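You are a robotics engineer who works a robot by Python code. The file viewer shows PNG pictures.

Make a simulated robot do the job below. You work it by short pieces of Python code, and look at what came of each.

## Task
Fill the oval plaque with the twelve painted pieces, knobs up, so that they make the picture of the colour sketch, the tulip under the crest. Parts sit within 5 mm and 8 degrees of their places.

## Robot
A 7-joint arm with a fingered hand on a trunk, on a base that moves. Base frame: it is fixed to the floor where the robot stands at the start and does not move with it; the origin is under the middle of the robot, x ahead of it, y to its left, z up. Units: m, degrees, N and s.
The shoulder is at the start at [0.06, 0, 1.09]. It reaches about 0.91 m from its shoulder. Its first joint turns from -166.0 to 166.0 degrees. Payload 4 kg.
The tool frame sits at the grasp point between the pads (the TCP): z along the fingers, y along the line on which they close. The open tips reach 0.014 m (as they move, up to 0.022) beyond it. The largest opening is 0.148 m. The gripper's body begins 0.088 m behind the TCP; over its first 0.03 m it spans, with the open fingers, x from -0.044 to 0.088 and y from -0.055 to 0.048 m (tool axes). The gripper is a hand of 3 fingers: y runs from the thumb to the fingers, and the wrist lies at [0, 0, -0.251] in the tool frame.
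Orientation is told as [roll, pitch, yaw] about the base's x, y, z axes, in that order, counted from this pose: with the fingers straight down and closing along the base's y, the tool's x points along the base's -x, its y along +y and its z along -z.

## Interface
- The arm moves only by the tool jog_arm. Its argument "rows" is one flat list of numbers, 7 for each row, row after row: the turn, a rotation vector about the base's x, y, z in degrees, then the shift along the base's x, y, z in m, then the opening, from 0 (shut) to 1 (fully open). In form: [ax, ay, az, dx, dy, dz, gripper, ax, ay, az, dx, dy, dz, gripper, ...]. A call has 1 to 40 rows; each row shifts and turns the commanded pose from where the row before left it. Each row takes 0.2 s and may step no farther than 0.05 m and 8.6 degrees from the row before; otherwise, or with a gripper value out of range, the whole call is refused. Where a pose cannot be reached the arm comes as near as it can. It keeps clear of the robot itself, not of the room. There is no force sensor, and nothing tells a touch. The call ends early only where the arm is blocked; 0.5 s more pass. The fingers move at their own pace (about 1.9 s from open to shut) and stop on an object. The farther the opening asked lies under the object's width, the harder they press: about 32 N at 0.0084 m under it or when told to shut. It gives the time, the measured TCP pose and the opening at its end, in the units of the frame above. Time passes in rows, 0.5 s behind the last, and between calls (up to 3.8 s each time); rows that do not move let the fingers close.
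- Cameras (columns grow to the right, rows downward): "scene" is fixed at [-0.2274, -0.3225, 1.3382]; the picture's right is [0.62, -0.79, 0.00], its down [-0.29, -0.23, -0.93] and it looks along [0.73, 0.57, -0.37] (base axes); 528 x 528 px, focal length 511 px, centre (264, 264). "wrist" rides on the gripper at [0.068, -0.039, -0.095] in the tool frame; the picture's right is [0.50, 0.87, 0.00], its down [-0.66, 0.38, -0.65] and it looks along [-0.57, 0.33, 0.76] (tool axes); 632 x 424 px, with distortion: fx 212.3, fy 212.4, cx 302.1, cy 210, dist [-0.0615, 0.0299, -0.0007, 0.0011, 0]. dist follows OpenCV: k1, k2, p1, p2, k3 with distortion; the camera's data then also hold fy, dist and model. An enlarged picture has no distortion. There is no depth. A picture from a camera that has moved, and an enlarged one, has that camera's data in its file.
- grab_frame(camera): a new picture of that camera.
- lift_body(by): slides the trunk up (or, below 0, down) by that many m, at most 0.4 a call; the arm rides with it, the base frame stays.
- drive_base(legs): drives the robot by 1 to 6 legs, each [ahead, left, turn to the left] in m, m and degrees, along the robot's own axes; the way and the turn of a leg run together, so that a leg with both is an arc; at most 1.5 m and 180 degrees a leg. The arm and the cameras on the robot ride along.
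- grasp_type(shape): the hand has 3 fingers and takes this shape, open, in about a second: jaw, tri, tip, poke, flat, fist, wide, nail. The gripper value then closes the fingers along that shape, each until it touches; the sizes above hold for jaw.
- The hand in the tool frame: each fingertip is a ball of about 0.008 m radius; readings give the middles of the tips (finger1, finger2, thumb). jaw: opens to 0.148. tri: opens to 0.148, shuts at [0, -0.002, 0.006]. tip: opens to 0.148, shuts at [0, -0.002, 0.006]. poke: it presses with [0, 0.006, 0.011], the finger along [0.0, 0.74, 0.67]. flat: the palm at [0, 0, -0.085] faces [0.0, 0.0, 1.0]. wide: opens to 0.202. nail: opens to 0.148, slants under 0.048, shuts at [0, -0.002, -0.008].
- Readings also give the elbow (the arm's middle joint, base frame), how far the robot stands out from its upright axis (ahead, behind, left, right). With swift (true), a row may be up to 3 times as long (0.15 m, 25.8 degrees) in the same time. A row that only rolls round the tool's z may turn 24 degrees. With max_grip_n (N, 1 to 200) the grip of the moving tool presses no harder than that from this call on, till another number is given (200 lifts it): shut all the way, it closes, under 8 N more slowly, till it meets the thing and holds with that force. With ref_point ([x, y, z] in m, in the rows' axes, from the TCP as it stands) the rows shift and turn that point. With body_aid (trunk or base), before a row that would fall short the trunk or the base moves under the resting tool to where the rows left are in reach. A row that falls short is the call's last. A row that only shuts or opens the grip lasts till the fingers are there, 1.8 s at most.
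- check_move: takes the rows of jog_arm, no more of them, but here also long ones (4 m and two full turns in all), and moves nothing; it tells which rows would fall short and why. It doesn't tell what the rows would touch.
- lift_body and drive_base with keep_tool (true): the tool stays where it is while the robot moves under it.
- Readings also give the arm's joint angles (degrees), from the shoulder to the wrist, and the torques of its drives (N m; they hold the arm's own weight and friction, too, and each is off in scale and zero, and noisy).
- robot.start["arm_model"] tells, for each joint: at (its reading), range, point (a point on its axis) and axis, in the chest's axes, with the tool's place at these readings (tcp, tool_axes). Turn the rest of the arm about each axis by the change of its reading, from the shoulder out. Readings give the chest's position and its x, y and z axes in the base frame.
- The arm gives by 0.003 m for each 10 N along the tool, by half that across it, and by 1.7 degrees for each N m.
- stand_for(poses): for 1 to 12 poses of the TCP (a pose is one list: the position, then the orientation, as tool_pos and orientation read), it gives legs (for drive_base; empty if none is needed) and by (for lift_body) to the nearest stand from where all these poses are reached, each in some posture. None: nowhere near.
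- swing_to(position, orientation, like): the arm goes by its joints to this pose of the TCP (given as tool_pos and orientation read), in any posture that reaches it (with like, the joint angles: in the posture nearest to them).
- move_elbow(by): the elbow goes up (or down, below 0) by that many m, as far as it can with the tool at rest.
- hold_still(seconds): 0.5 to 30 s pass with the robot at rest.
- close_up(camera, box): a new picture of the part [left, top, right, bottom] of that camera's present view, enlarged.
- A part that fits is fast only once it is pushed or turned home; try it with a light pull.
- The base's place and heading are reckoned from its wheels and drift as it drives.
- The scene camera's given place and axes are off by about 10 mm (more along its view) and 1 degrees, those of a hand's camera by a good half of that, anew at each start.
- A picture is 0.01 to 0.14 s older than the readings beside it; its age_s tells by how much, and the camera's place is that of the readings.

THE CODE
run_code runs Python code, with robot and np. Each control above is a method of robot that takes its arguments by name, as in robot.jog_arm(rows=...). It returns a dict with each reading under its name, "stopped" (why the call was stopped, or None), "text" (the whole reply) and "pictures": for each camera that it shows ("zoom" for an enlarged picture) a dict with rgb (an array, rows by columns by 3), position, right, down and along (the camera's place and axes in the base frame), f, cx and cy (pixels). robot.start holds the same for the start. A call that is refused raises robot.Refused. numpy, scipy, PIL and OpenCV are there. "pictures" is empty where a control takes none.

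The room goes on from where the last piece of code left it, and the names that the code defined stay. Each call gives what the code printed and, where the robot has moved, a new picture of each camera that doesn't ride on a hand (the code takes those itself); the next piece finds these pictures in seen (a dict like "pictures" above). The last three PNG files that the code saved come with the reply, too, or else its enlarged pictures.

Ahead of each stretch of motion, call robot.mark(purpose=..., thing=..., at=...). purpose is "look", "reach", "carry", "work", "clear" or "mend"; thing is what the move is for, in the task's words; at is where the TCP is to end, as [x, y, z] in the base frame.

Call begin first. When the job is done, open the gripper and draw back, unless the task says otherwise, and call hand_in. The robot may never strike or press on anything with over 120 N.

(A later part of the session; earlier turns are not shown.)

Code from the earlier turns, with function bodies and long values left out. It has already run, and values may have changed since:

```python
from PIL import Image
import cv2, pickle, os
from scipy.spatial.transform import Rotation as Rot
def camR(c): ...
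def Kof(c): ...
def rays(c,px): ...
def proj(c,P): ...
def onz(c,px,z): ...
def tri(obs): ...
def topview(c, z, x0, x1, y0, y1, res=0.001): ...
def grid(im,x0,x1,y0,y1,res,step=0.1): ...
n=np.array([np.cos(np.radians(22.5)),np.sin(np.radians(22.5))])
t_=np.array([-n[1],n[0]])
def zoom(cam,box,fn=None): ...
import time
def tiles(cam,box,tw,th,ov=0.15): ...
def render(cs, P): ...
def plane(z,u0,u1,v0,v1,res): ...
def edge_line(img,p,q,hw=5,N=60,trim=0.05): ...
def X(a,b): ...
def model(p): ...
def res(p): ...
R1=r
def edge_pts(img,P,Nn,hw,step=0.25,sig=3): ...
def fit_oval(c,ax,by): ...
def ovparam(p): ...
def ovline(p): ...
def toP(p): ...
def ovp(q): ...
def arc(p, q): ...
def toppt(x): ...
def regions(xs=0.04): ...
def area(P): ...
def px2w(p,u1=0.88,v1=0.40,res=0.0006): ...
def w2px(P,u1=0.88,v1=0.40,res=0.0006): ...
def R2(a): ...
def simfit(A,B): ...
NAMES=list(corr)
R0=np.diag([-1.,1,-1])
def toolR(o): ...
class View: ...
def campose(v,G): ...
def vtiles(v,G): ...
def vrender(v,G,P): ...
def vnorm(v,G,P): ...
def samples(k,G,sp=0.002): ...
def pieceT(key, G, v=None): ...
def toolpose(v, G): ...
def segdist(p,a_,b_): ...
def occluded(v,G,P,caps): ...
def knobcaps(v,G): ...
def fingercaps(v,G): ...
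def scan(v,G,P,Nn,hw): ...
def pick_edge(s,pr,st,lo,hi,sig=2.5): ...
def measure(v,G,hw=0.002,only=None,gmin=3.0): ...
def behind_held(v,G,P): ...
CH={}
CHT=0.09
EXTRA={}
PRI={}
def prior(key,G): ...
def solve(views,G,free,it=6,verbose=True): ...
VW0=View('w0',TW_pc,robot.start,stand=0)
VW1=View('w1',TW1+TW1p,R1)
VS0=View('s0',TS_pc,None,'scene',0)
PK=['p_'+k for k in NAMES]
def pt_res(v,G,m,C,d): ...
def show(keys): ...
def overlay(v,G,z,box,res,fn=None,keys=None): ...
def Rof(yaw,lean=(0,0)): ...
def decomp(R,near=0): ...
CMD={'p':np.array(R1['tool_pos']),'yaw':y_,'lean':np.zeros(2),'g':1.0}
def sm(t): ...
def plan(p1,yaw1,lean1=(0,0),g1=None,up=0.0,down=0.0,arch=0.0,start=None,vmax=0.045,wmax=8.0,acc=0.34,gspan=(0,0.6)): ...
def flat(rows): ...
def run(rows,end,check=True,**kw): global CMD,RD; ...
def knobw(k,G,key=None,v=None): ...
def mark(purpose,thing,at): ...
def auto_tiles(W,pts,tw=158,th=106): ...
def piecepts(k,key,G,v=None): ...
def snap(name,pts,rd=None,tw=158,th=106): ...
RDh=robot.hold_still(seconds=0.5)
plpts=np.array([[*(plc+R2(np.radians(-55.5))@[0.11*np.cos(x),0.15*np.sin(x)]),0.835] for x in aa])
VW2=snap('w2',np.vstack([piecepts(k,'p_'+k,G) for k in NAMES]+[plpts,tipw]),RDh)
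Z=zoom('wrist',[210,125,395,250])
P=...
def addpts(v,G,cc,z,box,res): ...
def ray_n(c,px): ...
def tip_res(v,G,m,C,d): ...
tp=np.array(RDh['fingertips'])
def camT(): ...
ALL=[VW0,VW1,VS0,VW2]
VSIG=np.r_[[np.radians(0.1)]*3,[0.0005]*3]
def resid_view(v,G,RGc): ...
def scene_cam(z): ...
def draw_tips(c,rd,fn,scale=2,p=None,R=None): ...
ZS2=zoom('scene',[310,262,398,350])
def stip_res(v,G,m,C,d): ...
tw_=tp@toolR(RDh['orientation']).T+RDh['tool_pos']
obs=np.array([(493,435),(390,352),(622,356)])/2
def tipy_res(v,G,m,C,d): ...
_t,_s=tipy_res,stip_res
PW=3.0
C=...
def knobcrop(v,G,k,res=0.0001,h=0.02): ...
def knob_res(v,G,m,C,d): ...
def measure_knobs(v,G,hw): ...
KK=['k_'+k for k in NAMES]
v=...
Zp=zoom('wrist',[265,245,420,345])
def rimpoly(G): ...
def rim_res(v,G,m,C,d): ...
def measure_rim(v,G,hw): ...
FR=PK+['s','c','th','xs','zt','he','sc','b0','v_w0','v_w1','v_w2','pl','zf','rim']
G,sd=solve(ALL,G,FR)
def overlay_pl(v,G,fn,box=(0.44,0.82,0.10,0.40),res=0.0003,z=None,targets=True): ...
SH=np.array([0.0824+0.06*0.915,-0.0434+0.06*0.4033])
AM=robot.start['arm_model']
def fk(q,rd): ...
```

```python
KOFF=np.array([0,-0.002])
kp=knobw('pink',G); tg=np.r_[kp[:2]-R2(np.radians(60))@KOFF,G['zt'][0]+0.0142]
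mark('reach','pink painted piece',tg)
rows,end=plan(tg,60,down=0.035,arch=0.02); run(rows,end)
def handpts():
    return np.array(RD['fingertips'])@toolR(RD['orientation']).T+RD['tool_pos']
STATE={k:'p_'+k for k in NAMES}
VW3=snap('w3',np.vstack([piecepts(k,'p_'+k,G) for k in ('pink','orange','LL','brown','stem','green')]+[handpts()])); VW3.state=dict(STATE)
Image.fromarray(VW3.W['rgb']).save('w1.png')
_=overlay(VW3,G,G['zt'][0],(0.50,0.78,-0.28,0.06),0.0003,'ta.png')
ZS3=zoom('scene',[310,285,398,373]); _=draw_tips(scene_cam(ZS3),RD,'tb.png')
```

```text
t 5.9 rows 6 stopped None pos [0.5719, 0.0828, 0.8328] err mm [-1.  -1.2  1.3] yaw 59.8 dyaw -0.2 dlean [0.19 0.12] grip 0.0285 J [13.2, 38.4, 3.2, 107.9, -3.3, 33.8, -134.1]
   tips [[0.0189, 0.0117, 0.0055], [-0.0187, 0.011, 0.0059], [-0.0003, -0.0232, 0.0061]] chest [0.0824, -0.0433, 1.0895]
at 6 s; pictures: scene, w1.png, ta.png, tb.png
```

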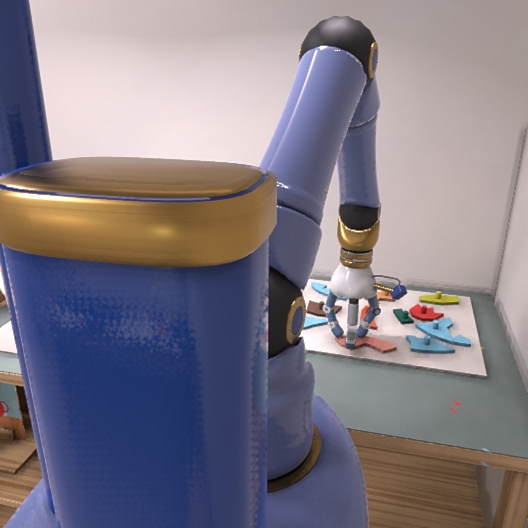

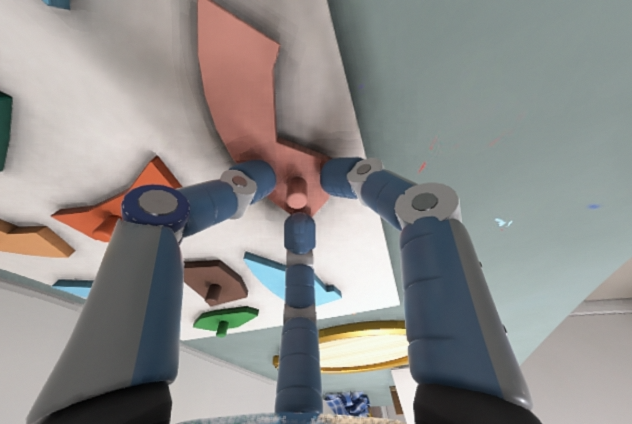

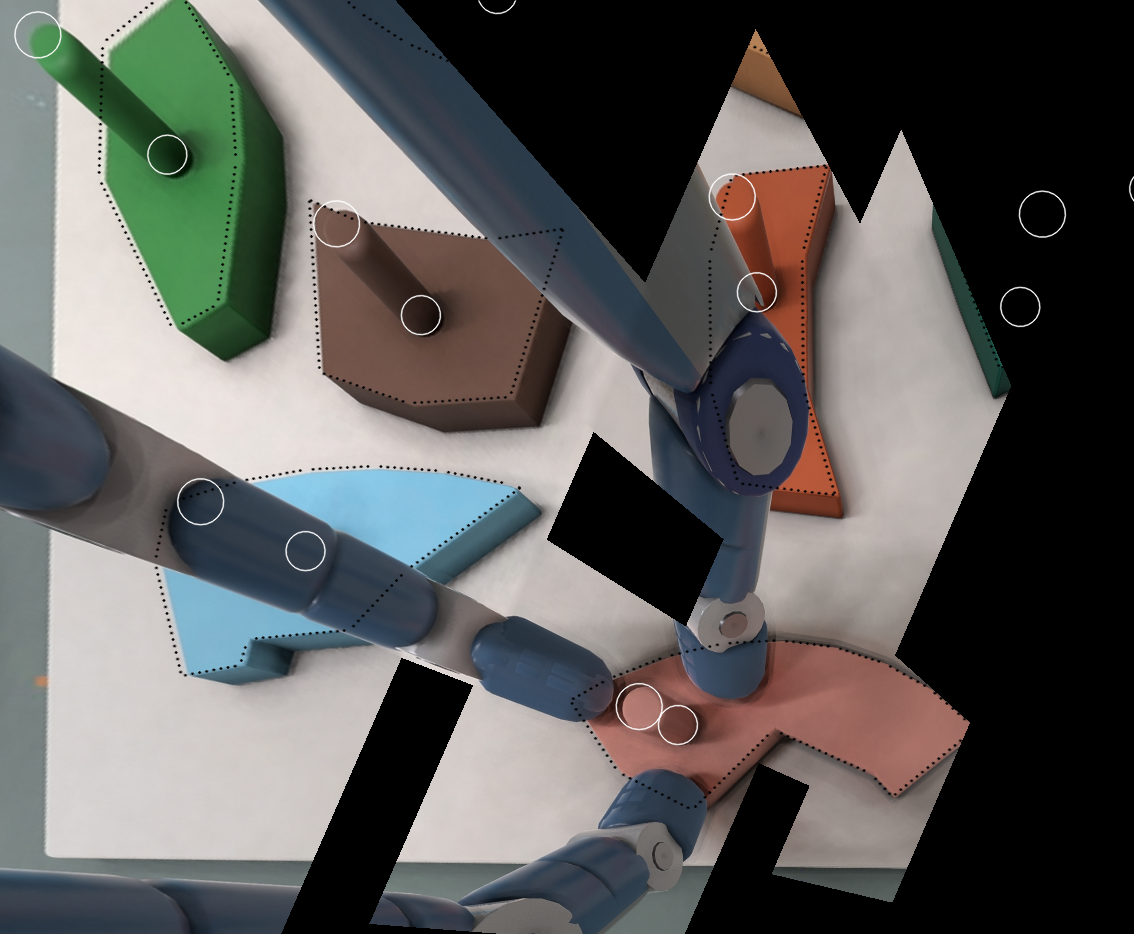

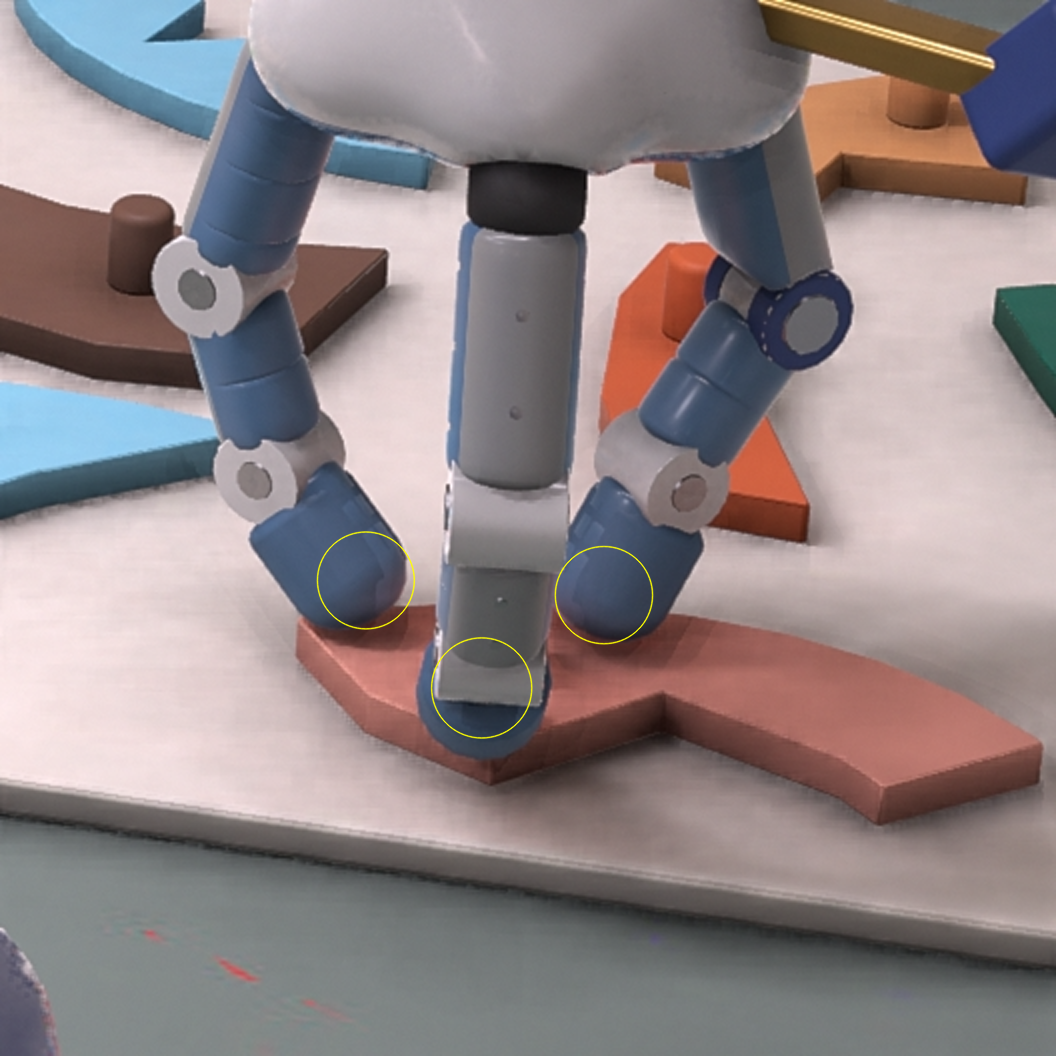

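```python
RD=robot.hold_still(seconds=0.5); print(RD['text'])
VW3=snap('w3',np.vstack([piecepts(k,'p_'+k,G) for k in ('pink','orange','LL','brown','tan','green')]+[handpts(),plpts])); VW3.state=dict(STATE)
ALL=[VW0,VW1,VS0,VW2,VW3]; CAM_T,CAM_R=camT(); print(CAM_T,VW3.R.T@(VW3.C-VW3.p))
FR=PK+['s','c','th','xs','zt','he','sc','b0','v_w0','v_w1','v_w2','v_w3']
for hw in (0.003,0.0015,0.001):
    measure(VW3,G,hw); G,sd=solve(ALL,G,FR if hw<0.002 else ['v_w3'])
show(['s','c','th','zt','he','v_w1','v_w2','v_w3'])
Rt,pt=toolpose(VW3,G); print('knob in tool',(Rt@R0).T@(knobw('pink',G)-pt),pt)
ZS3=zoom('scene',[310,285,398,373]); _=draw_tips(scene_cam(ZS3),RD,'tb.png')
Z3=zoom('wrist',[230,140,370,234]); _=draw_tips(vtiles(View('w3',[Z3],RD),G)[0],RD,'ta.png',p=pt,R=Rt)
```

```text
t: 6.5
tool_pos: [0.5717, 0.0828, 0.833]
orientation: [0.1, -0.1, 59.8]
grip_width: 0.0285
shape: jaw
fingertips: [[0.0189, 0.0117, 0.0055], [-0.0187, 0.011, 0.0059], [-0.0003, -0.0232, 0.0061]]
joint angles: [13.2, 38.4, 3.2, 107.9, -3.2, 33.8, -134.0]
joint torques: [0.1, -16.4, -0.33, -4.48, 0.04, -0.04, 0.05]
elbow: [0.3693, 0.0281, 1.3299]
trunk travel left (down, up): [-0.525, 0.065]
robot x, y, heading: [0.0841, -0.0466, 24.0]
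stands out: [0.55, 0.342, 0.338, 0.302]
chest position: [0.0824, -0.0434, 1.0895]
chest axes: [[0.9151, 0.4033, -0.0001], [-0.4033, 0.9151, 0.0], [0.0001, 0.0001, 1.0]]
[ 0.06600248 -0.03880997 -0.09397249] [ 0.06561839 -0.04008988 -0.09298478]
w0 1907 med 0.49 out 0.0 | w1 1930 med 0.61 out 0.01 | s0 1966 med 0.56 out 0.02 | w2 683 med 0.67 out 0.04 | w3 256 med 0.68 out 0.14 | 
w0 1907 med 0.49 out 0.0 | w1 1930 med 0.62 out 0.01 | s0 1966 med 0.58 out 0.02 | w2 683 med 0.67 out 0.04 | w3 275 med 0.63 out 0.12 | 
w0 1907 med 0.49 out 0.0 | w1 1930 med 0.62 out 0.01 | s0 1966 med 0.58 out 0.02 | w2 683 med 0.67 out 0.04 | w3 255 med 0.66 out 0.06 | 
s [0.10052] +- [8.e-05]
c [0.00085] +- [3.e-05]
th [0.0074] +- [5.e-05]
zt [0.8162] +- [0.00072]
he [-0.00304  0.00546 -0.00814  0.00046  0.00292  0.00624] +- [0.0011  0.00182 0.00198 0.00116 0.00053 0.00108]
v_w1 [-1.01e-03 -1.57e-03 -4.00e-05 -2.80e-04  1.70e-04 -2.70e-04] +- [0.00103 0.00111 0.00101 0.00041 0.0004  0.00037]
v_w2 [ 8.80e-04  4.10e-04 -1.52e-03  4.00e-05  7.00e-05  7.00e-05] +- [0.00121 0.00121 0.00109 0.00035 0.00036 0.00036]
v_w3 [ 0.00046 -0.00027 -0.00028  0.00019  0.0002  -0.00016] +- [0.00119 0.00113 0.00105 0.00035 0.00037 0.00036]
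knob in tool [ 0.00327204 -0.0025866  -0.01607574] [0.57275766 0.08255049 0.83227978]
at 6 s; pictures: scene, tb.png, ta.png
```

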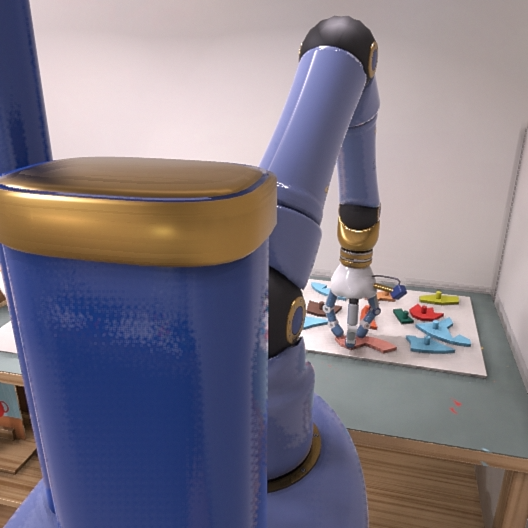

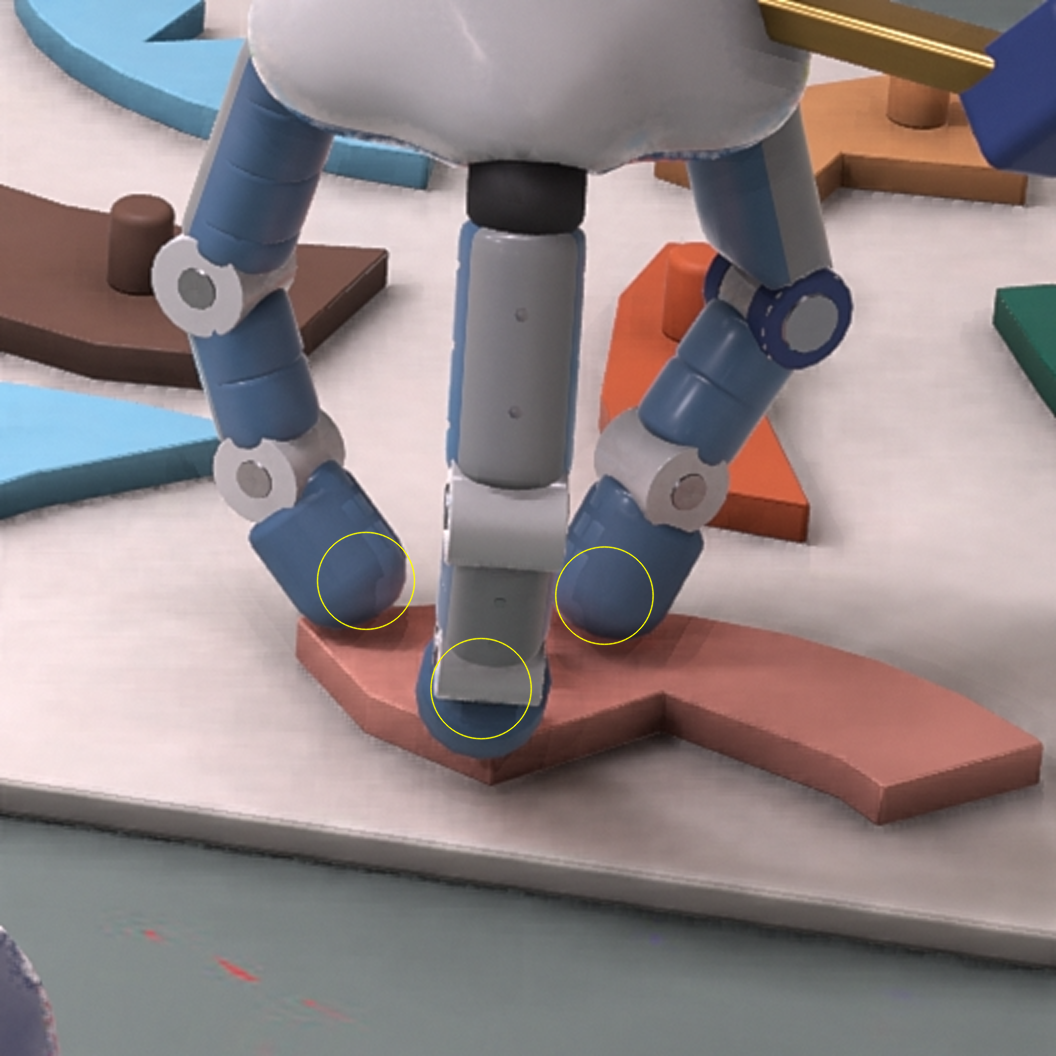

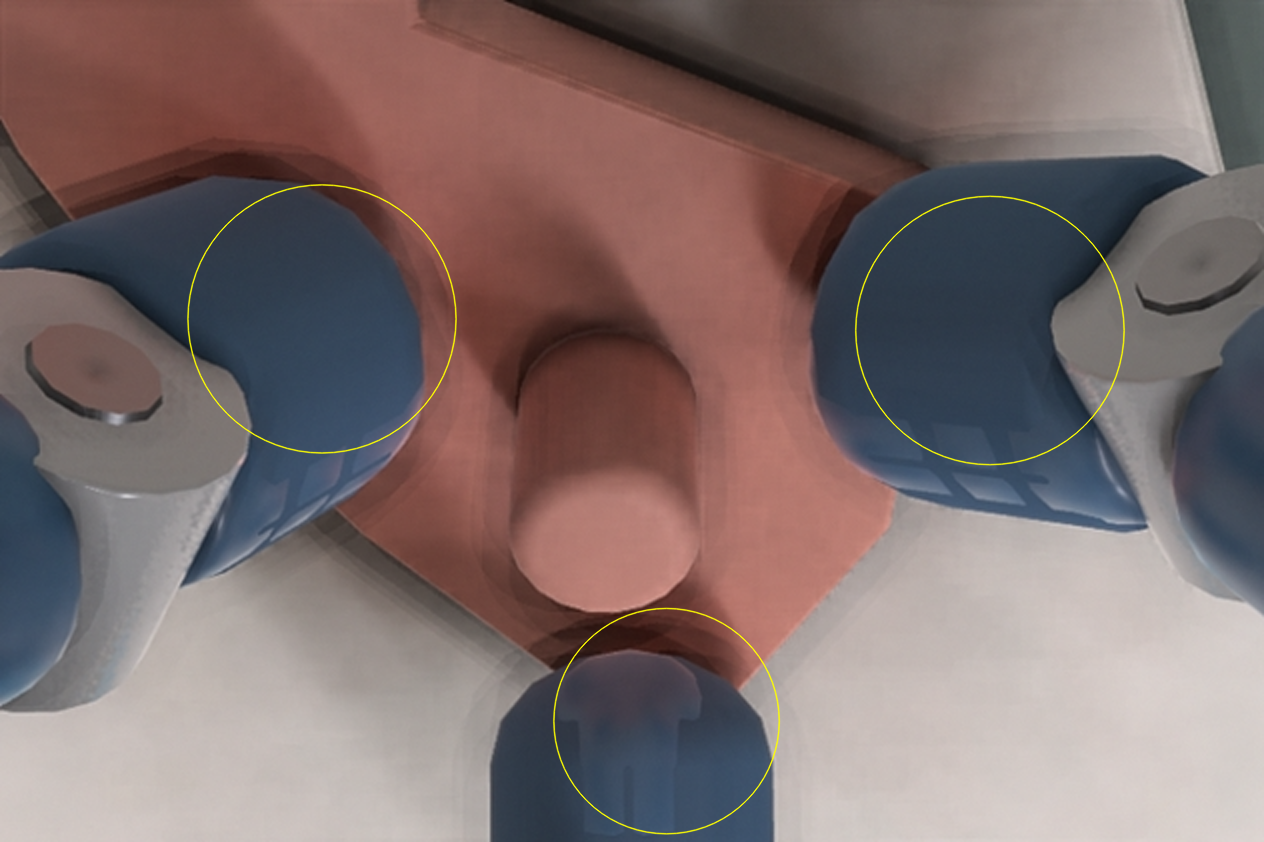

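```python
def grip(g,**kw):
    end=dict(CMD,g=g); return run(np.array([[0,0,0,0,0,0,g]]),end,check=False,**kw)
grip(0.0,max_grip_n=12)
print(RD['joint torques'])
Z3=zoom('wrist',[230,140,370,234]); Image.fromarray(cv2.resize(Z3['rgb'],None,fx=2,fy=2,interpolation=cv2.INTER_CUBIC)).save('ta.png')
ZS3=zoom('scene',[310,285,398,373]); _=draw_tips(scene_cam(ZS3),RD,'tb.png')
```

```text
t 7.8 rows 1 stopped None pos [0.5717, 0.0828, 0.833] err mm [-1.2 -1.2  1.5] yaw 59.8 dyaw -0.2 dlean [0.19 0.12] grip 0.0063 J [13.2, 38.4, 3.2, 107.9, -3.3, 33.8, -134.0]
   tips [[0.0101, 0.0059, 0.0053], [-0.0095, 0.005, 0.0058], [0.0, -0.0117, 0.0058]] chest [0.0824, -0.0433, 1.0895]
[0.19, -15.7, -0.27, -4.63, 0.03, -0.09, 0.04]
at 8 s; pictures: scene, ta.png, tb.png
```

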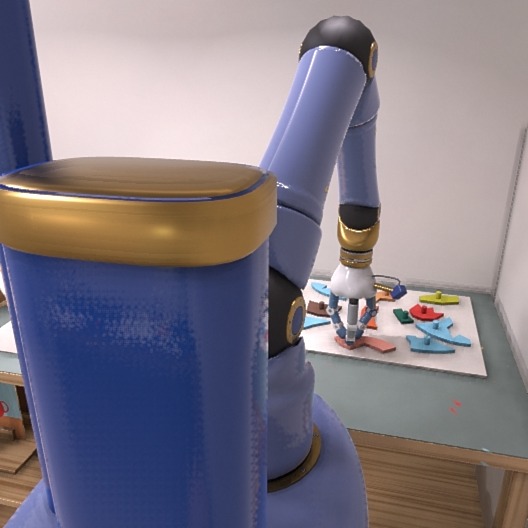

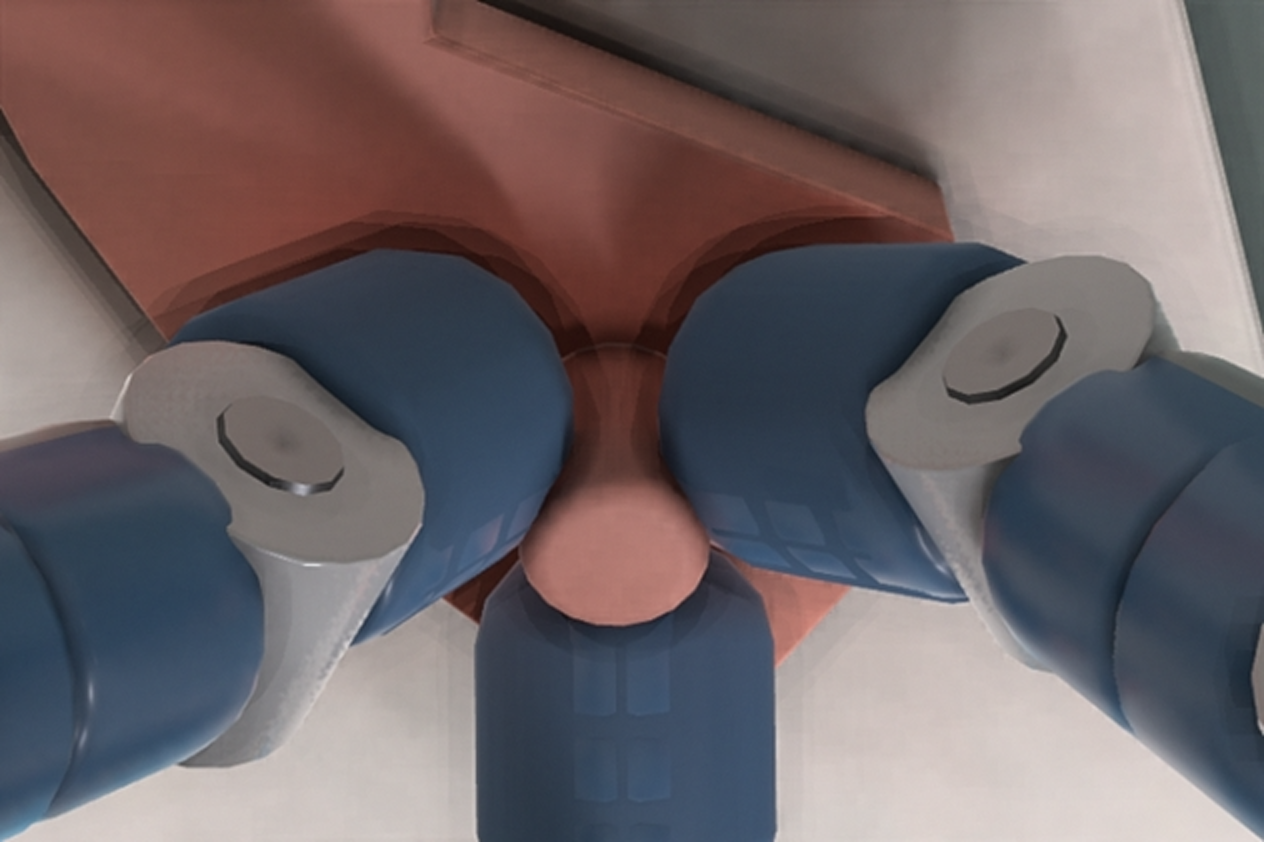

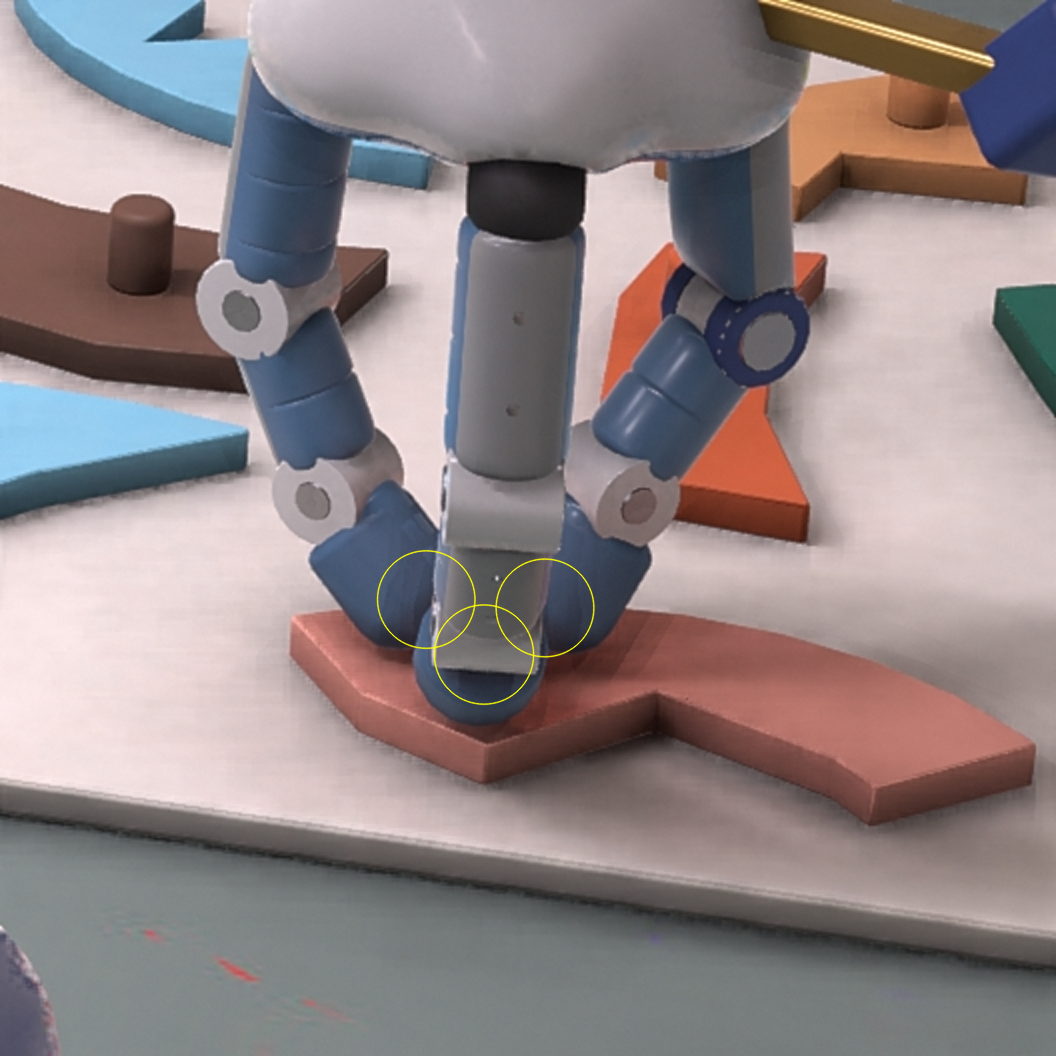

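```python
# hand-picked fingertip constraints must not be dropped as outliers: split them into many weak ones
def _rep(f,nr=25): return lambda *a: np.repeat(f(*a)/np.sqrt(nr),nr)
EXTRA['tip']=_rep(tip_res,100); EXTRA['stip']=_rep(_s); EXTRA['tipy']=lambda *a:_t(*a)*0.2
def init_held(k,v,name,frm=None):
    Rt,pt=toolpose(v,G); Ru=Rt@R0; R,t=pieceT(frm or 'p_'+k,G,v); b=Ru.T@(R@np.r_[G['k_'+k],0]+t-pt); e=Rot.from_matrix(Ru.T@R).as_euler('xyz')
    key='h_%s_%s'%(k,name); G[key]=np.array([b[0],b[1],e[2],b[2],e[0],e[1]]); PRI[key]=(G[key].copy(),np.array([0.01,0.01,0.2,0.003,0.05,0.05])); return key
def fmt_h(key): x=G[key]; return '%s knob xyz mm %s yaw %.2f tilt %s'%(key,(x[[0,1,3]]*1000).round(2),np.degrees(x[2]),np.degrees(x[4:]).round(2))
VW4=snap('w4',np.vstack([piecepts(k,'p_'+k,G) for k in ('pink','orange','LL','brown','tan','green')]+[handpts()])); VW4.state=dict(STATE); VW4.held='pink'
G['v_w4']=G['v_w3'].copy()
hk=init_held('pink',VW4,'w4'); VW4.state['pink']=hk; print(fmt_h(hk))
ALL=[VW0,VW1,VS0,VW2,VW3,VW4]
for hw in (0.003,0.0015,0.001):
    measure(VW4,G,hw); G,sd=solve([VW4],G,['v_w4',hk])
print(fmt_h(hk),sd[hk])
_=overlay(VW4,G,G['zt'][0],(0.50,0.70,-0.28,-0.02),0.0002,'ta.png')
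# why did the rim give no points in w2?
v=VW2; C,Rc=campose(v,G); Q=rimpoly(G)@R2(G['pl'][2]).T+G['pl'][:2]; P=np.c_[Q,np.full(40,G['zf'][0])]
print(occluded(v,G,P,fingercaps(v,G)).astype(int),((C-P)[:,2]/np.linalg.norm(C-P,axis=1)).round(2))
_=overlay_pl(VW2,G,'tb.png',targets=False)
```

```text
h_pink_w4 knob xyz mm [  3.23  -2.66 -16.05] yaw 17.58 tilt [-0.1   0.11]
Traceback (most recent call last):
  File "code27", line 14, in <module>
    measure(VW4,G,hw); G,sd=solve([VW4],G,['v_w4',hk])
    ~~~~~~~^^^^^^^^^^
  File "code14", line 101, in measure
    if v.held and v.held!=k: ok&=~behind_held(v,G,Pz)
                                  ~~~~~~~~~~~^^^^^^^^
  File "code14", line 105, in behind_held
    from matplotlib.path import Path
ModuleNotFoundError: No module named 'matplotlib'
at 8 s; pictures: 165_zoom.png, 166_zoom.png, 167_zoom.png
```

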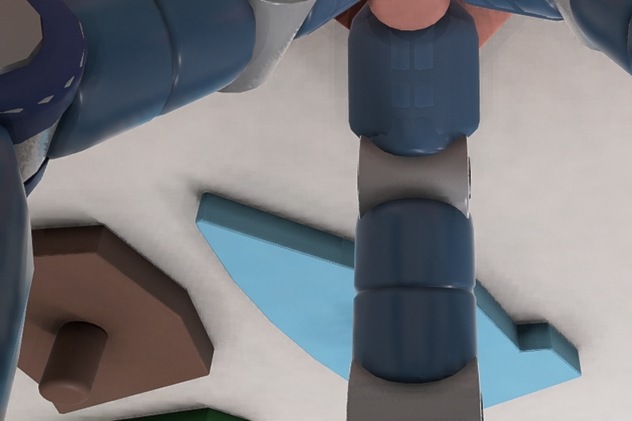

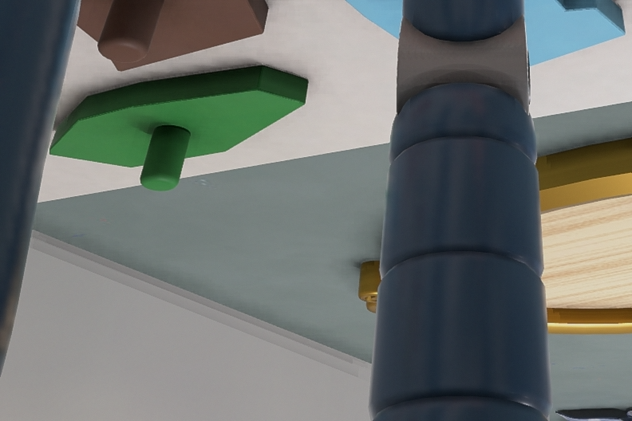

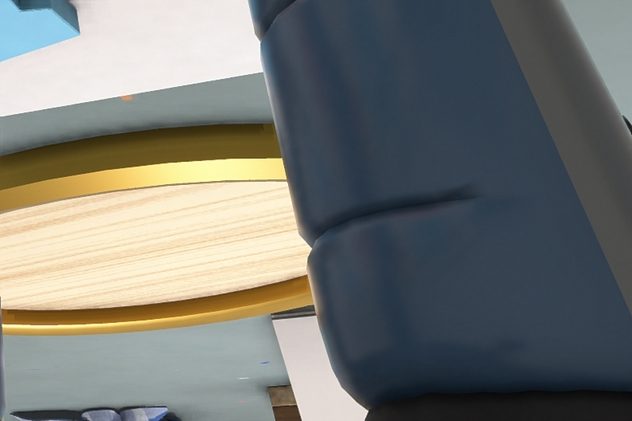

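```python
def behind_held(v,G,P):
    C,_=campose(v,G); R,t=pieceT(v.state[v.held],G,v); Q=(regions(G['xs'][0])[v.held]*G['s'][0]*1000).astype(np.float32); m=np.zeros(len(P),bool)
    c=(C-t)@R; d=(P-C)@R
    for z in (0,-G['th'][0]/2,-G['th'][0]):
        q=c+d*((z-c[2])/d[:,2])[:,None]
        m|=np.array([cv2.pointPolygonTest(Q,(float(x*1000),float(y*1000)),True)>-2.0 for x,y in q[:,:2]])
    return m
for hw in (0.003,0.0015,0.001):
    measure(VW4,G,hw); G,sd=solve([VW4],G,['v_w4',hk])
print(fmt_h(hk),sd[hk])
_=overlay(VW4,G,G['zt'][0],(0.50,0.70,-0.28,-0.02),0.0002,'ta.png')
v=VW2; C,Rc=campose(v,G); Q=rimpoly(G)@R2(G['pl'][2]).T+G['pl'][:2]; P=np.c_[Q,np.full(40,G['zf'][0])]
print(occluded(v,G,P,fingercaps(v,G)).astype(int),((C-P)[:,2]/np.linalg.norm(C-P,axis=1)).round(2))
_=overlay_pl(VW2,G,'tb.png',targets=False)
```

```text
w4 275 med 0.72 out 0.08 | 
w4 288 med 0.64 out 0.06 | 
w4 283 med 0.59 out 0.01 | 
h_pink_w4 knob xyz mm [  4.09  -1.39 -16.01] yaw 17.21 tilt [0.11 0.79] [0.00104163 0.00085436 0.01756701 0.00217869 0.032215   0.02585059]
[1 1 1 1 1 1 1 1 1 1 1 1 1 1 1 1 1 1 0 0 1 1 1 1 1 1 1 1 1 1 1 1 1 1 1 1 1
 1 1 1] [0.51 0.49 0.48 0.46 0.45 0.43 0.42 0.41 0.4  0.39 0.38 0.37 0.37 0.36
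 0.36 0.36 0.36 0.36 0.36 0.36 0.37 0.37 0.38 0.38 0.39 0.4  0.41 0.42
 0.43 0.45 0.46 0.47 0.49 0.5  0.51 0.52 0.52 0.52 0.52 0.52]
at 8 s; pictures: ta.png, tb.png
```

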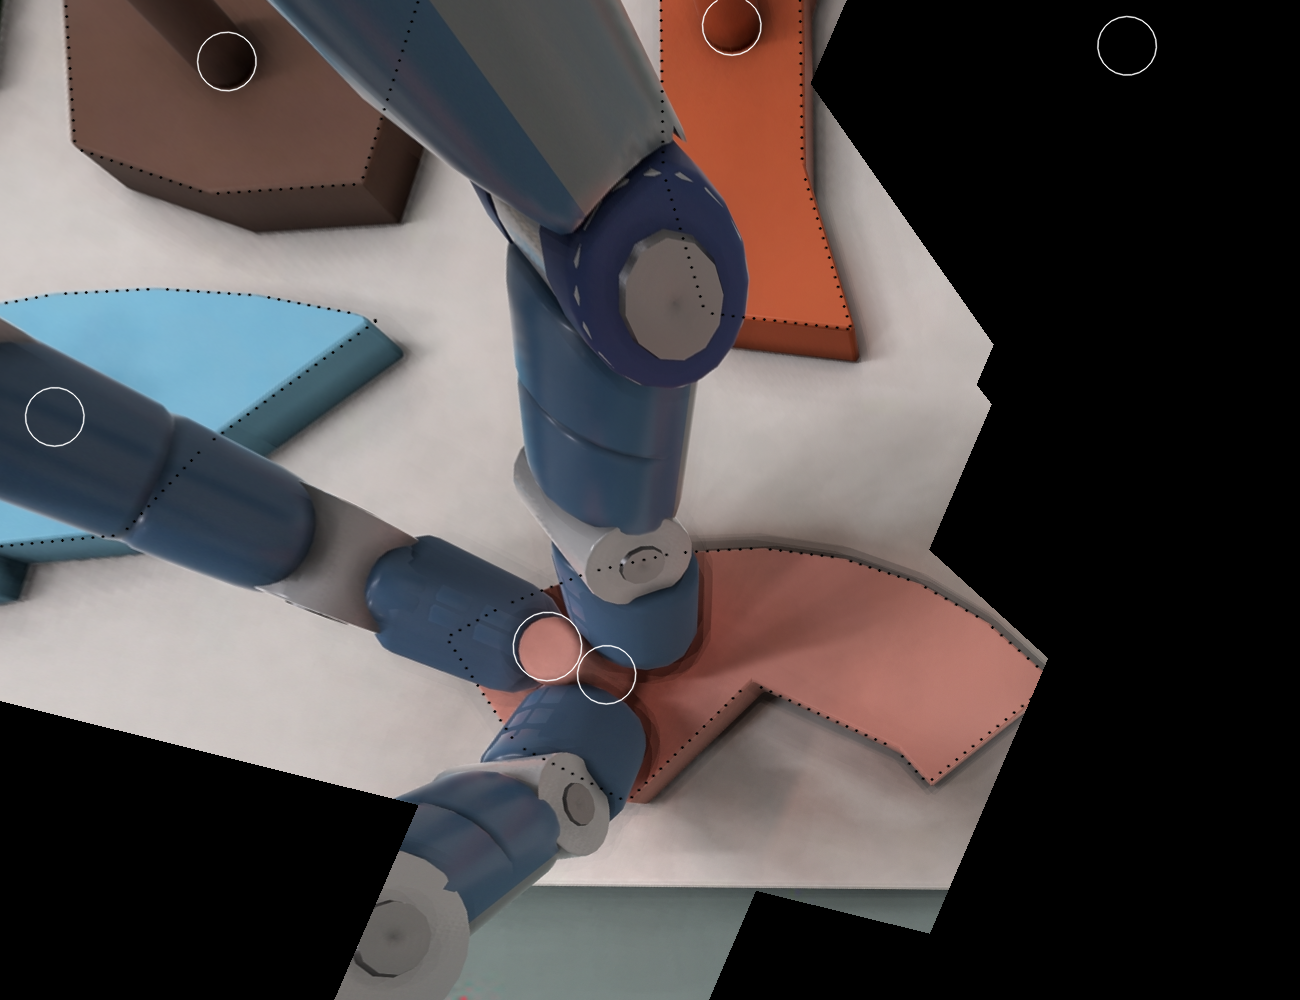

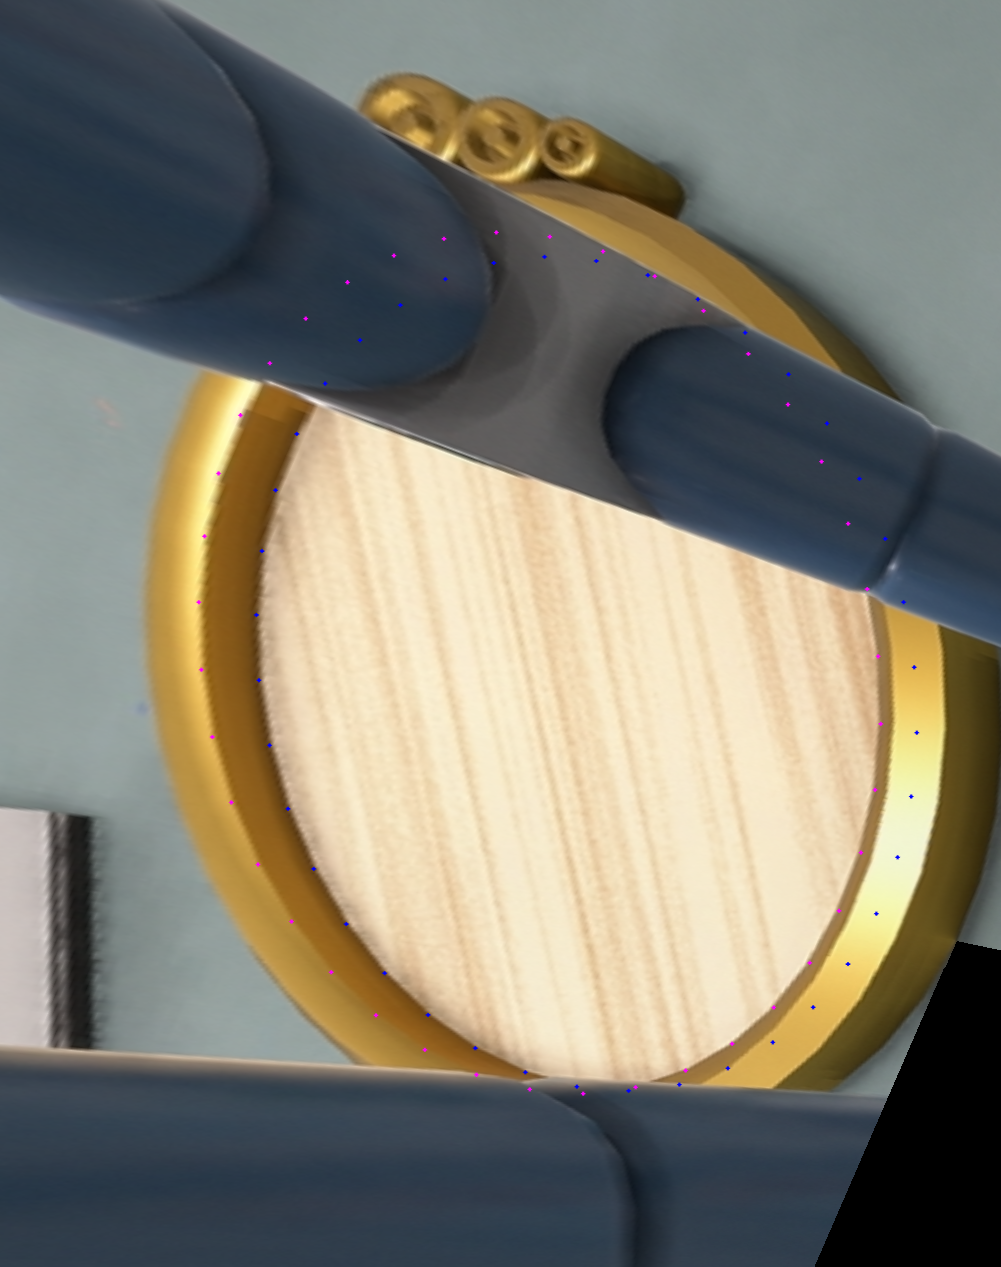

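```python
def fingercaps(v,G):
    if v.kind!='wrist': return []
    Rt,pt=toolpose(v,G); caps=[]
    for tip in v.rd['fingertips']:
        tip=np.array(tip); r_=np.linalg.norm(tip[:2]); d=tip[:2]/r_; e=r_-0.0117
        J=[np.r_[d*(r_+0.002),0.003],np.r_[d*(0.030+0.88*e),-0.012],np.r_[d*(0.047+0.55*e),-0.043],np.r_[d*0.038,-0.10]]
        for a_,b_,rr in zip(J[:-1],J[1:],(0.0115,0.0115,0.0135)): caps.append((pt+Rt@a_,pt+Rt@b_,rr))
    return caps
RHO=0.002
def ktop_res(v,G,m,C,d):
    R,t=pieceT(m['key'],G,v); c=(C-t)@R-np.r_[G['k_'+m['k']],G['kt'][1]-RHO]; d=d@R; d=d/np.linalg.norm(d,axis=1,keepdims=True)
    ph=m['ph'][:,None]+np.linspace(-0.5,0.5,41)[None]; rr=G['kt'][0]-RHO
    Q=np.stack([rr*np.cos(ph),rr*np.sin(ph),0*ph],-1)-c
    return (np.linalg.norm(np.cross(Q,d[:,None]),axis=2).min(1)-RHO)/m['sig']
EXTRA['ktop']=ktop_res
def measure_ktop(v,G,hw,only=None):
    v.M=[m for m in v.M if m['type']!='ktop']; C,Rc=campose(v,G); caps=fingercaps(v,G)
    for k,key in v.state.items():
        if only is not None and k not in only: continue
        R,t=pieceT(key,G,v); o=np.r_[G['k_'+k],G['kt'][1]-RHO]; c=(C-t)@R-o
        if (R@o+t-C)@Rc[2]<0.03: continue
        ph=np.arctan2(-c[1],-c[0])+np.radians(np.linspace(-80,80,17)); U=np.c_[np.cos(ph),np.sin(ph),0*ph]; T=np.c_[-np.sin(ph),np.cos(ph),0*ph]
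        Q=U*(G['kt'][0]-RHO); D=Q-c; Nn=np.cross(T,D); Nn/=np.linalg.norm(Nn,axis=1,keepdims=True); Nn*=np.sign(np.sum(Nn*U,1))[:,None]
        P=(Q+Nn*RHO+o)@R.T+t; Nn=Nn@R.T
        pix=np.linalg.norm(P[0]-C)/v.f; st=pix/2; s=np.arange(-hw-8*st,hw+8*st,st); Tw=T@R.T
        pr=sum(vrender(v,G,P[:,None]+s[None,:,None]*Nn[:,None]+oo*Tw[:,None]).astype(np.float32)/3 for oo in(-0.0003,0,0.0003))
        e,g,ok,i=pick_edge(s,pr,st,np.full(17,-hw),np.full(17,hw)); ok&=g>4
        ins=pr[np.arange(17),np.clip(i-8,0,None)]; ok&=np.linalg.norm(ins/(ins.sum(1,keepdims=True)+1e-6)-CH[k],axis=1)<CHT
        if k!=v.held: ok&=~occluded(v,G,P,caps)
        if ok.sum()>5: v.M.append(dict(type='ktop',k=k,key=key,ph=ph[ok],xy=vnorm(v,G,(P+e[:,None]*Nn)[ok]),sig=np.hypot(0.00008,st*1.5)))
G['kt']=np.array([0.006,0.0157]); PRI['kt']=(G['kt'].copy(),np.array([0.001,0.002]))
def stand_off(v,G): return G.get('b%d'%v.stand,None) if v.stand!=1 and v.kind=='wrist' else None
def campose(v,G):
    d=G['sc'] if v.kind=='scene' else G['he']+G.get('v_'+v.name,np.zeros(6))
    Rc=Rot.from_rotvec(d[:3]).as_matrix()@v.Rc; C=v.C+v.Rc.T@d[3:]; b=stand_off(v,G)
    if b is not None: Rb=Rot.from_euler('z',b[2]).as_matrix(); C=Rb@C+[b[0],b[1],0]; Rc=Rc@Rb.T
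    return C,Rc
def toolpose(v,G):
    # the true camera, less its mounting error, gives the true tool
    C,Rc=campose(v,G); Rn=Rot.from_rotvec(G['he'][:3]).as_matrix().T@Rc; Cn=C-Rn.T@G['he'][3:]
    Rt=Rn.T@CAM_R; return Rt,Cn-Rt@CAM_T
def solve(views,G,free,it=6,verbose=True):
    G={k:np.array(x,float) for k,x in G.items()}; free=list(dict.fromkeys(free))
    idx={}; o=0
    for k in free: idx[k]=slice(o,o+len(G[k])); o+=len(G[k])
    def deps(v):
        ds={'s','c','th','zt','zf','xs','he','b%d'%v.stand,'v_'+v.name,'pl','rim','kn','kt'}
        if v.kind=='scene': ds|={'sc','v_w2'}
        for m in v.M:
            if 'key' in m: ds.add(m['key'])
            if 'key' in m and (m['key'][0] in 'hf' or m['type'] not in ('top','bot')): ds.add('k_'+m['k'])
        return [k for k in free if k in ds]
    class Sub: pass
    def part(v,k):
        # measurements that depend on k (all, unless k belongs to one piece)
        if k[:2] in('p_','q_','h_','f_'): return [m.get('key')==k for m in v.M]
        if k[:2]=='k_': return [m.get('k')==k[2:] for m in v.M]
        return [True]*len(v.M)
    for _ in range(it):
        H=np.eye(o)*1e-3; b=np.zeros(o); RGc=regions(G['xs'][0])
        for v in views:
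            if not v.M or not deps(v): continue
            M0=v.M; rs_=[]
            for m in M0: v.M=[m]; rs_.append(resid_view(v,G,RGc))
            v.M=M0; r0=np.concatenate(rs_); ln=[len(x) for x in rs_]; w_=1/(1+(r0/2)**2); cols=[];J=[]
            try:
                for k in deps(v):
                    v.M=M0; pm=part(v,k); mask=np.repeat(pm,ln); v.M=[m for m,x in zip(M0,pm) if x]
                    for j in range(len(G[k])):
                        G[k][j]+=1e-6; col=np.zeros(len(r0)); col[mask]=(resid_view(v,G,regions(G['xs'][0]) if k=='xs' else RGc)-r0[mask])/1e-6; G[k][j]-=1e-6; J.append(col); cols.append(idx[k].start+j)
            finally: v.M=M0
            J=np.array(J).T; H[np.ix_(cols,cols)]+=J.T@(J*w_[:,None]); b[cols]-=J.T@(w_*r0)
        for k in free:
            r0=prior(k,G)
            if len(r0):
                sg=np.broadcast_to(PRI[k][1] if k in PRI else VSIG,r0.shape); ii=np.arange(o)[idx[k]]; H[ii,ii]+=(PW/sg)**2; b[ii]-=PW**2*r0/sg
        dx=np.linalg.solve(H,b)
        for k in free: G[k]+=dx[idx[k]]
    sd=np.sqrt(np.diag(np.linalg.inv(H)))*PW; G_sd={k:sd[idx[k]] for k in free}
    if verbose:
        RGc=regions(G['xs'][0])
        for v in views[-8:]:
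            r0=resid_view(v,G,RGc)
            if len(r0): print(v.name,len(r0),'med',np.median(np.abs(r0)).round(2),'out',(np.abs(r0)>3).mean().round(2),end=' | ')
        print()
    return G,G_sd
GLOB=['s','c','th','xs','zt','he','sc','b0','pl','zf','rim','kn','kt']
def allfree(views):
    f=GLOB+KK+['b%d'%v.stand for v in views if v.stand>1]
    for v in views:
        if v.kind=='wrist': f.append('v_'+v.name)
        f+=[m['key'] for m in v.M if 'key' in m]
    return list(dict.fromkeys(f))
t0=time.time()
for hw in (0.0015,0.001):
    for v in ALL: measure(v,G,hw); measure_ktop(v,G,hw); measure_knobs(v,G,hw)
    print([measure_rim(v,G,hw*1.5) for v in (VW1,VW2)])
    G,sd=solve(ALL,G,allfree(ALL),it=5)
show(['s','c','th','zt','he','pl','zf','rim','kt','kn','v_w3','v_w4']); print(fmt_h(hk),sd[hk].round(4),time.time()-t0)
def maskview(v):
    xs,ys=np.meshgrid(np.arange(632),np.arange(424)); C,Rc=campose(v,G); c=dict(v.W,position=C,right=Rc[0],down=Rc[1],along=Rc[2])
    m=occluded(v,G,C+0.4*rays(c,np.c_[xs.ravel(),ys.ravel()]),fingercaps(v,G)).reshape(424,632); im=v.W['rgb'].copy()
    cv2.drawContours(im,cv2.findContours(m.astype(np.uint8),cv2.RETR_LIST,cv2.CHAIN_APPROX_NONE)[0],-1,(255,255,0),1); return im
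Image.fromarray(np.hstack([maskview(VW2),maskview(VW4)])).save('ta.png')
```

```text
[240, 82]
w0 2069 med 0.51 out 0.01 | w1 2357 med 0.63 out 0.03 | s0 2299 med 0.58 out 0.02 | w2 1239 med 0.51 out 0.03 | w3 602 med 0.65 out 0.06 | w4 572 med 0.6 out 0.03 | 
[240, 70]
w0 2035 med 0.46 out 0.0 | w1 2310 med 0.59 out 0.02 | s0 2279 med 0.53 out 0.02 | w2 1229 med 0.51 out 0.02 | w3 615 med 0.64 out 0.03 | w4 600 med 0.55 out 0.01 | 
s [0.10044] +- [0.00023]
c [0.00085] +- [4.e-05]
th [0.00744] +- [4.e-05]
zt [0.81749] +- [0.00068]
he [-0.00332  0.00784 -0.00953  0.0032   0.00256  0.00417] +- [0.00093 0.00277 0.00332 0.0004  0.00052 0.00069]
pl [ 0.48146  0.45447 -0.95215] +- [0.00162 0.00147 0.00739]
zf [0.80787] +- [0.00105]
rim [-1.00e-05 -5.00e-04  7.58e-03] +- [0.00042 0.0004  0.00053]
kt [0.00577 0.01623] +- [9.0e-05 1.1e-04]
kn [0.0058 0.016 ] +- [8.e-05 1.e-05]
v_w3 [ 6.0e-04 -6.1e-04 -4.9e-04  4.0e-05  2.1e-04 -1.0e-05] +- [0.00093 0.001   0.00091 0.00031 0.0003  0.00033]
v_w4 [ 5.6e-04  7.0e-05 -9.2e-04  1.4e-04  2.9e-04  1.1e-04] +- [0.00096 0.00107 0.00095 0.00033 0.00031 0.00034]
h_pink_w4 knob xyz mm [  1.42   0.13 -14.96] yaw 17.10 tilt [-0.31  0.87] [0.0006 0.0004 0.0089 0.0008 0.0101 0.0125] 29.424139261245728
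at 8 s; pictures: ta.png
```

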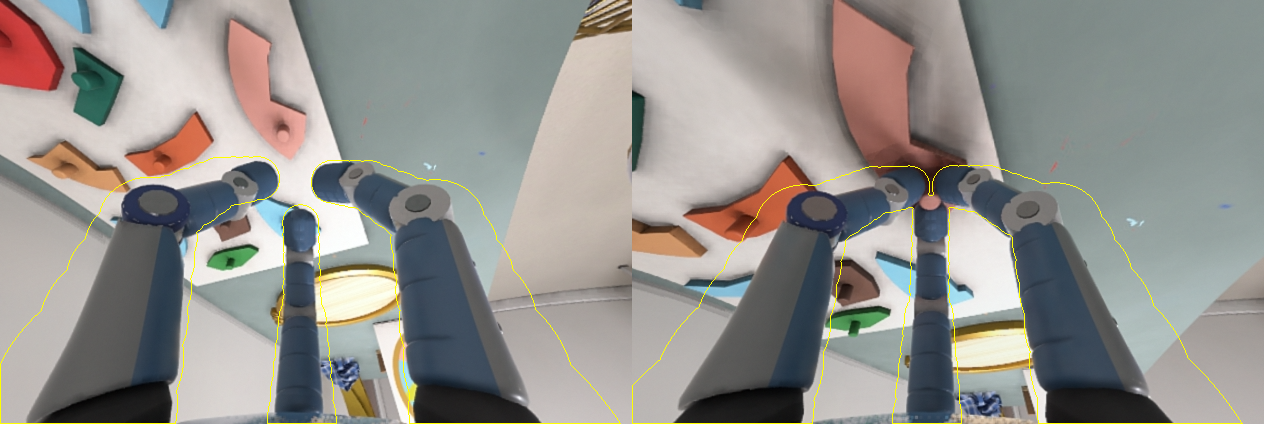

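```python
def fingercaps(v,G):
    if v.kind!='wrist': return []
    Rt,pt=toolpose(v,G); caps=[]
    for tip in v.rd['fingertips']:
        tip=np.array(tip); r_=np.linalg.norm(tip[:2]); d=tip[:2]/r_; e=r_-0.0117
        J=[np.r_[d*(r_+0.002),0.003],np.r_[d*(0.029+0.88*e),-0.012],np.r_[d*(0.044+0.55*e),-0.043],np.r_[d*0.033,-0.10]]
        for a_,b_,rr in zip(J[:-1],J[1:],(0.0115,0.011,0.0125)): caps.append((pt+Rt@a_,pt+Rt@b_,rr))
    return caps
STAND=1
def to_cmd(p,Ru,near):
    b=G.get('b%d'%STAND) if STAND!=1 else None
    if b is not None: Rb=Rot.from_euler('z',b[2]).as_matrix(); p=Rb.T@(p-[b[0],b[1],0]); Ru=Rb.T@Ru
    y,l=decomp(Ru@R0,near); return p,y,l
def place_tool(k,hk,near,dz=0.0,tilt=False,adj=(0,0,0)):
    x=G[hk]; Rh=Rot.from_euler('xyz',[x[4],x[5],x[2]]).as_matrix() if tilt else Rot.from_euler('z',x[2]).as_matrix()
    Rp=Rot.from_euler('z',G['pl'][2]).as_matrix(); kb=Rp@np.r_[G['k_'+k]+np.array(adj[:2]),0]+[G['pl'][0],G['pl'][1],G['zf'][0]+G['th'][0]+dz]
    Ru=Rp@Rot.from_euler('z',adj[2]).as_matrix()@Rh.T
    return to_cmd(kb-Ru@x[[0,1,3]],Ru,near)
p,y,l=place_tool('pink',hk,-72); print(p,y,l)
mark('carry','pink painted piece',p)
rows,end=plan(p+[0,0,0.035],y,up=0.03,down=0.01,arch=0.03); run(rows,end)
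def rimpts(G):
    Q=rimpoly(G); Q=np.vstack([Q,(Q+np.roll(Q,1,0))/2]); return np.c_[Q@R2(G['pl'][2]).T+G['pl'][:2],np.full(80,G['zf'][0]+0.004)]
def visible_pts(pts,held=None,hkey=None):
    W=robot.grab_frame(camera='wrist')['pictures']['wrist']; v=View('tmp',[W],RD,stand=STAND); v.state=dict(STATE)
    P=[pts[~occluded(v,G,pts,fingercaps(v,G))]] if len(pts) else []
    if held:
        hp=piecepts(held,hkey,G,v); P+=[hp[~occluded(v,G,hp,fingercaps(v,G))],knobw(held,G,hkey,v)[None]+[0,0,0.016]]
    return np.vstack(P)
NV=[5]
def view_now(pts,held=None,hkey=None):
    name='w%d'%NV[0]; NV[0]+=1
    v=snap(name,visible_pts(pts,held,hkey)); v.stand=STAND; v.state=dict(STATE); v.held=held
    if held:
        key='h_%s_%s'%(held,name); G[key]=G[hkey].copy(); v.state[held]=key
        PRI[key]=(G[key].copy(),np.array([0.001,0.001,0.05,0.0007,0.02,0.02]))
    return v
VW5=view_now(np.vstack([rimpts(G)]+[piecepts(k,'p_'+k,G) for k in ('LL','orange','brown','LR')]),'pink',hk)
Image.fromarray(VW5.W['rgb']).save('w1.png')
_=overlay_pl(VW5,G,'ta.png',box=(0.42,0.74,0.06,0.38),targets=False)
```

```text
[0.45041751 0.36600217 0.8302592 ] -71.65519098390797 [0. 0.]
t 12.6 rows 22 stopped None pos [0.4502, 0.365, 0.8651] err mm [-0.2 -1.  -0.2] yaw -71.6 dyaw 0.06 dlean [-0.22  0.03] grip 0.0071 J [-45.4, 42.8, -25.5, 96.1, 23.7, 46.5, 14.7]
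   tips [[0.0106, 0.0053, 0.0063], [-0.0095, 0.005, 0.0058], [0.0, -0.0117, 0.0058]] chest [0.0823, -0.0431, 1.0899]
at 13 s; pictures: scene, w1.png, ta.png
```

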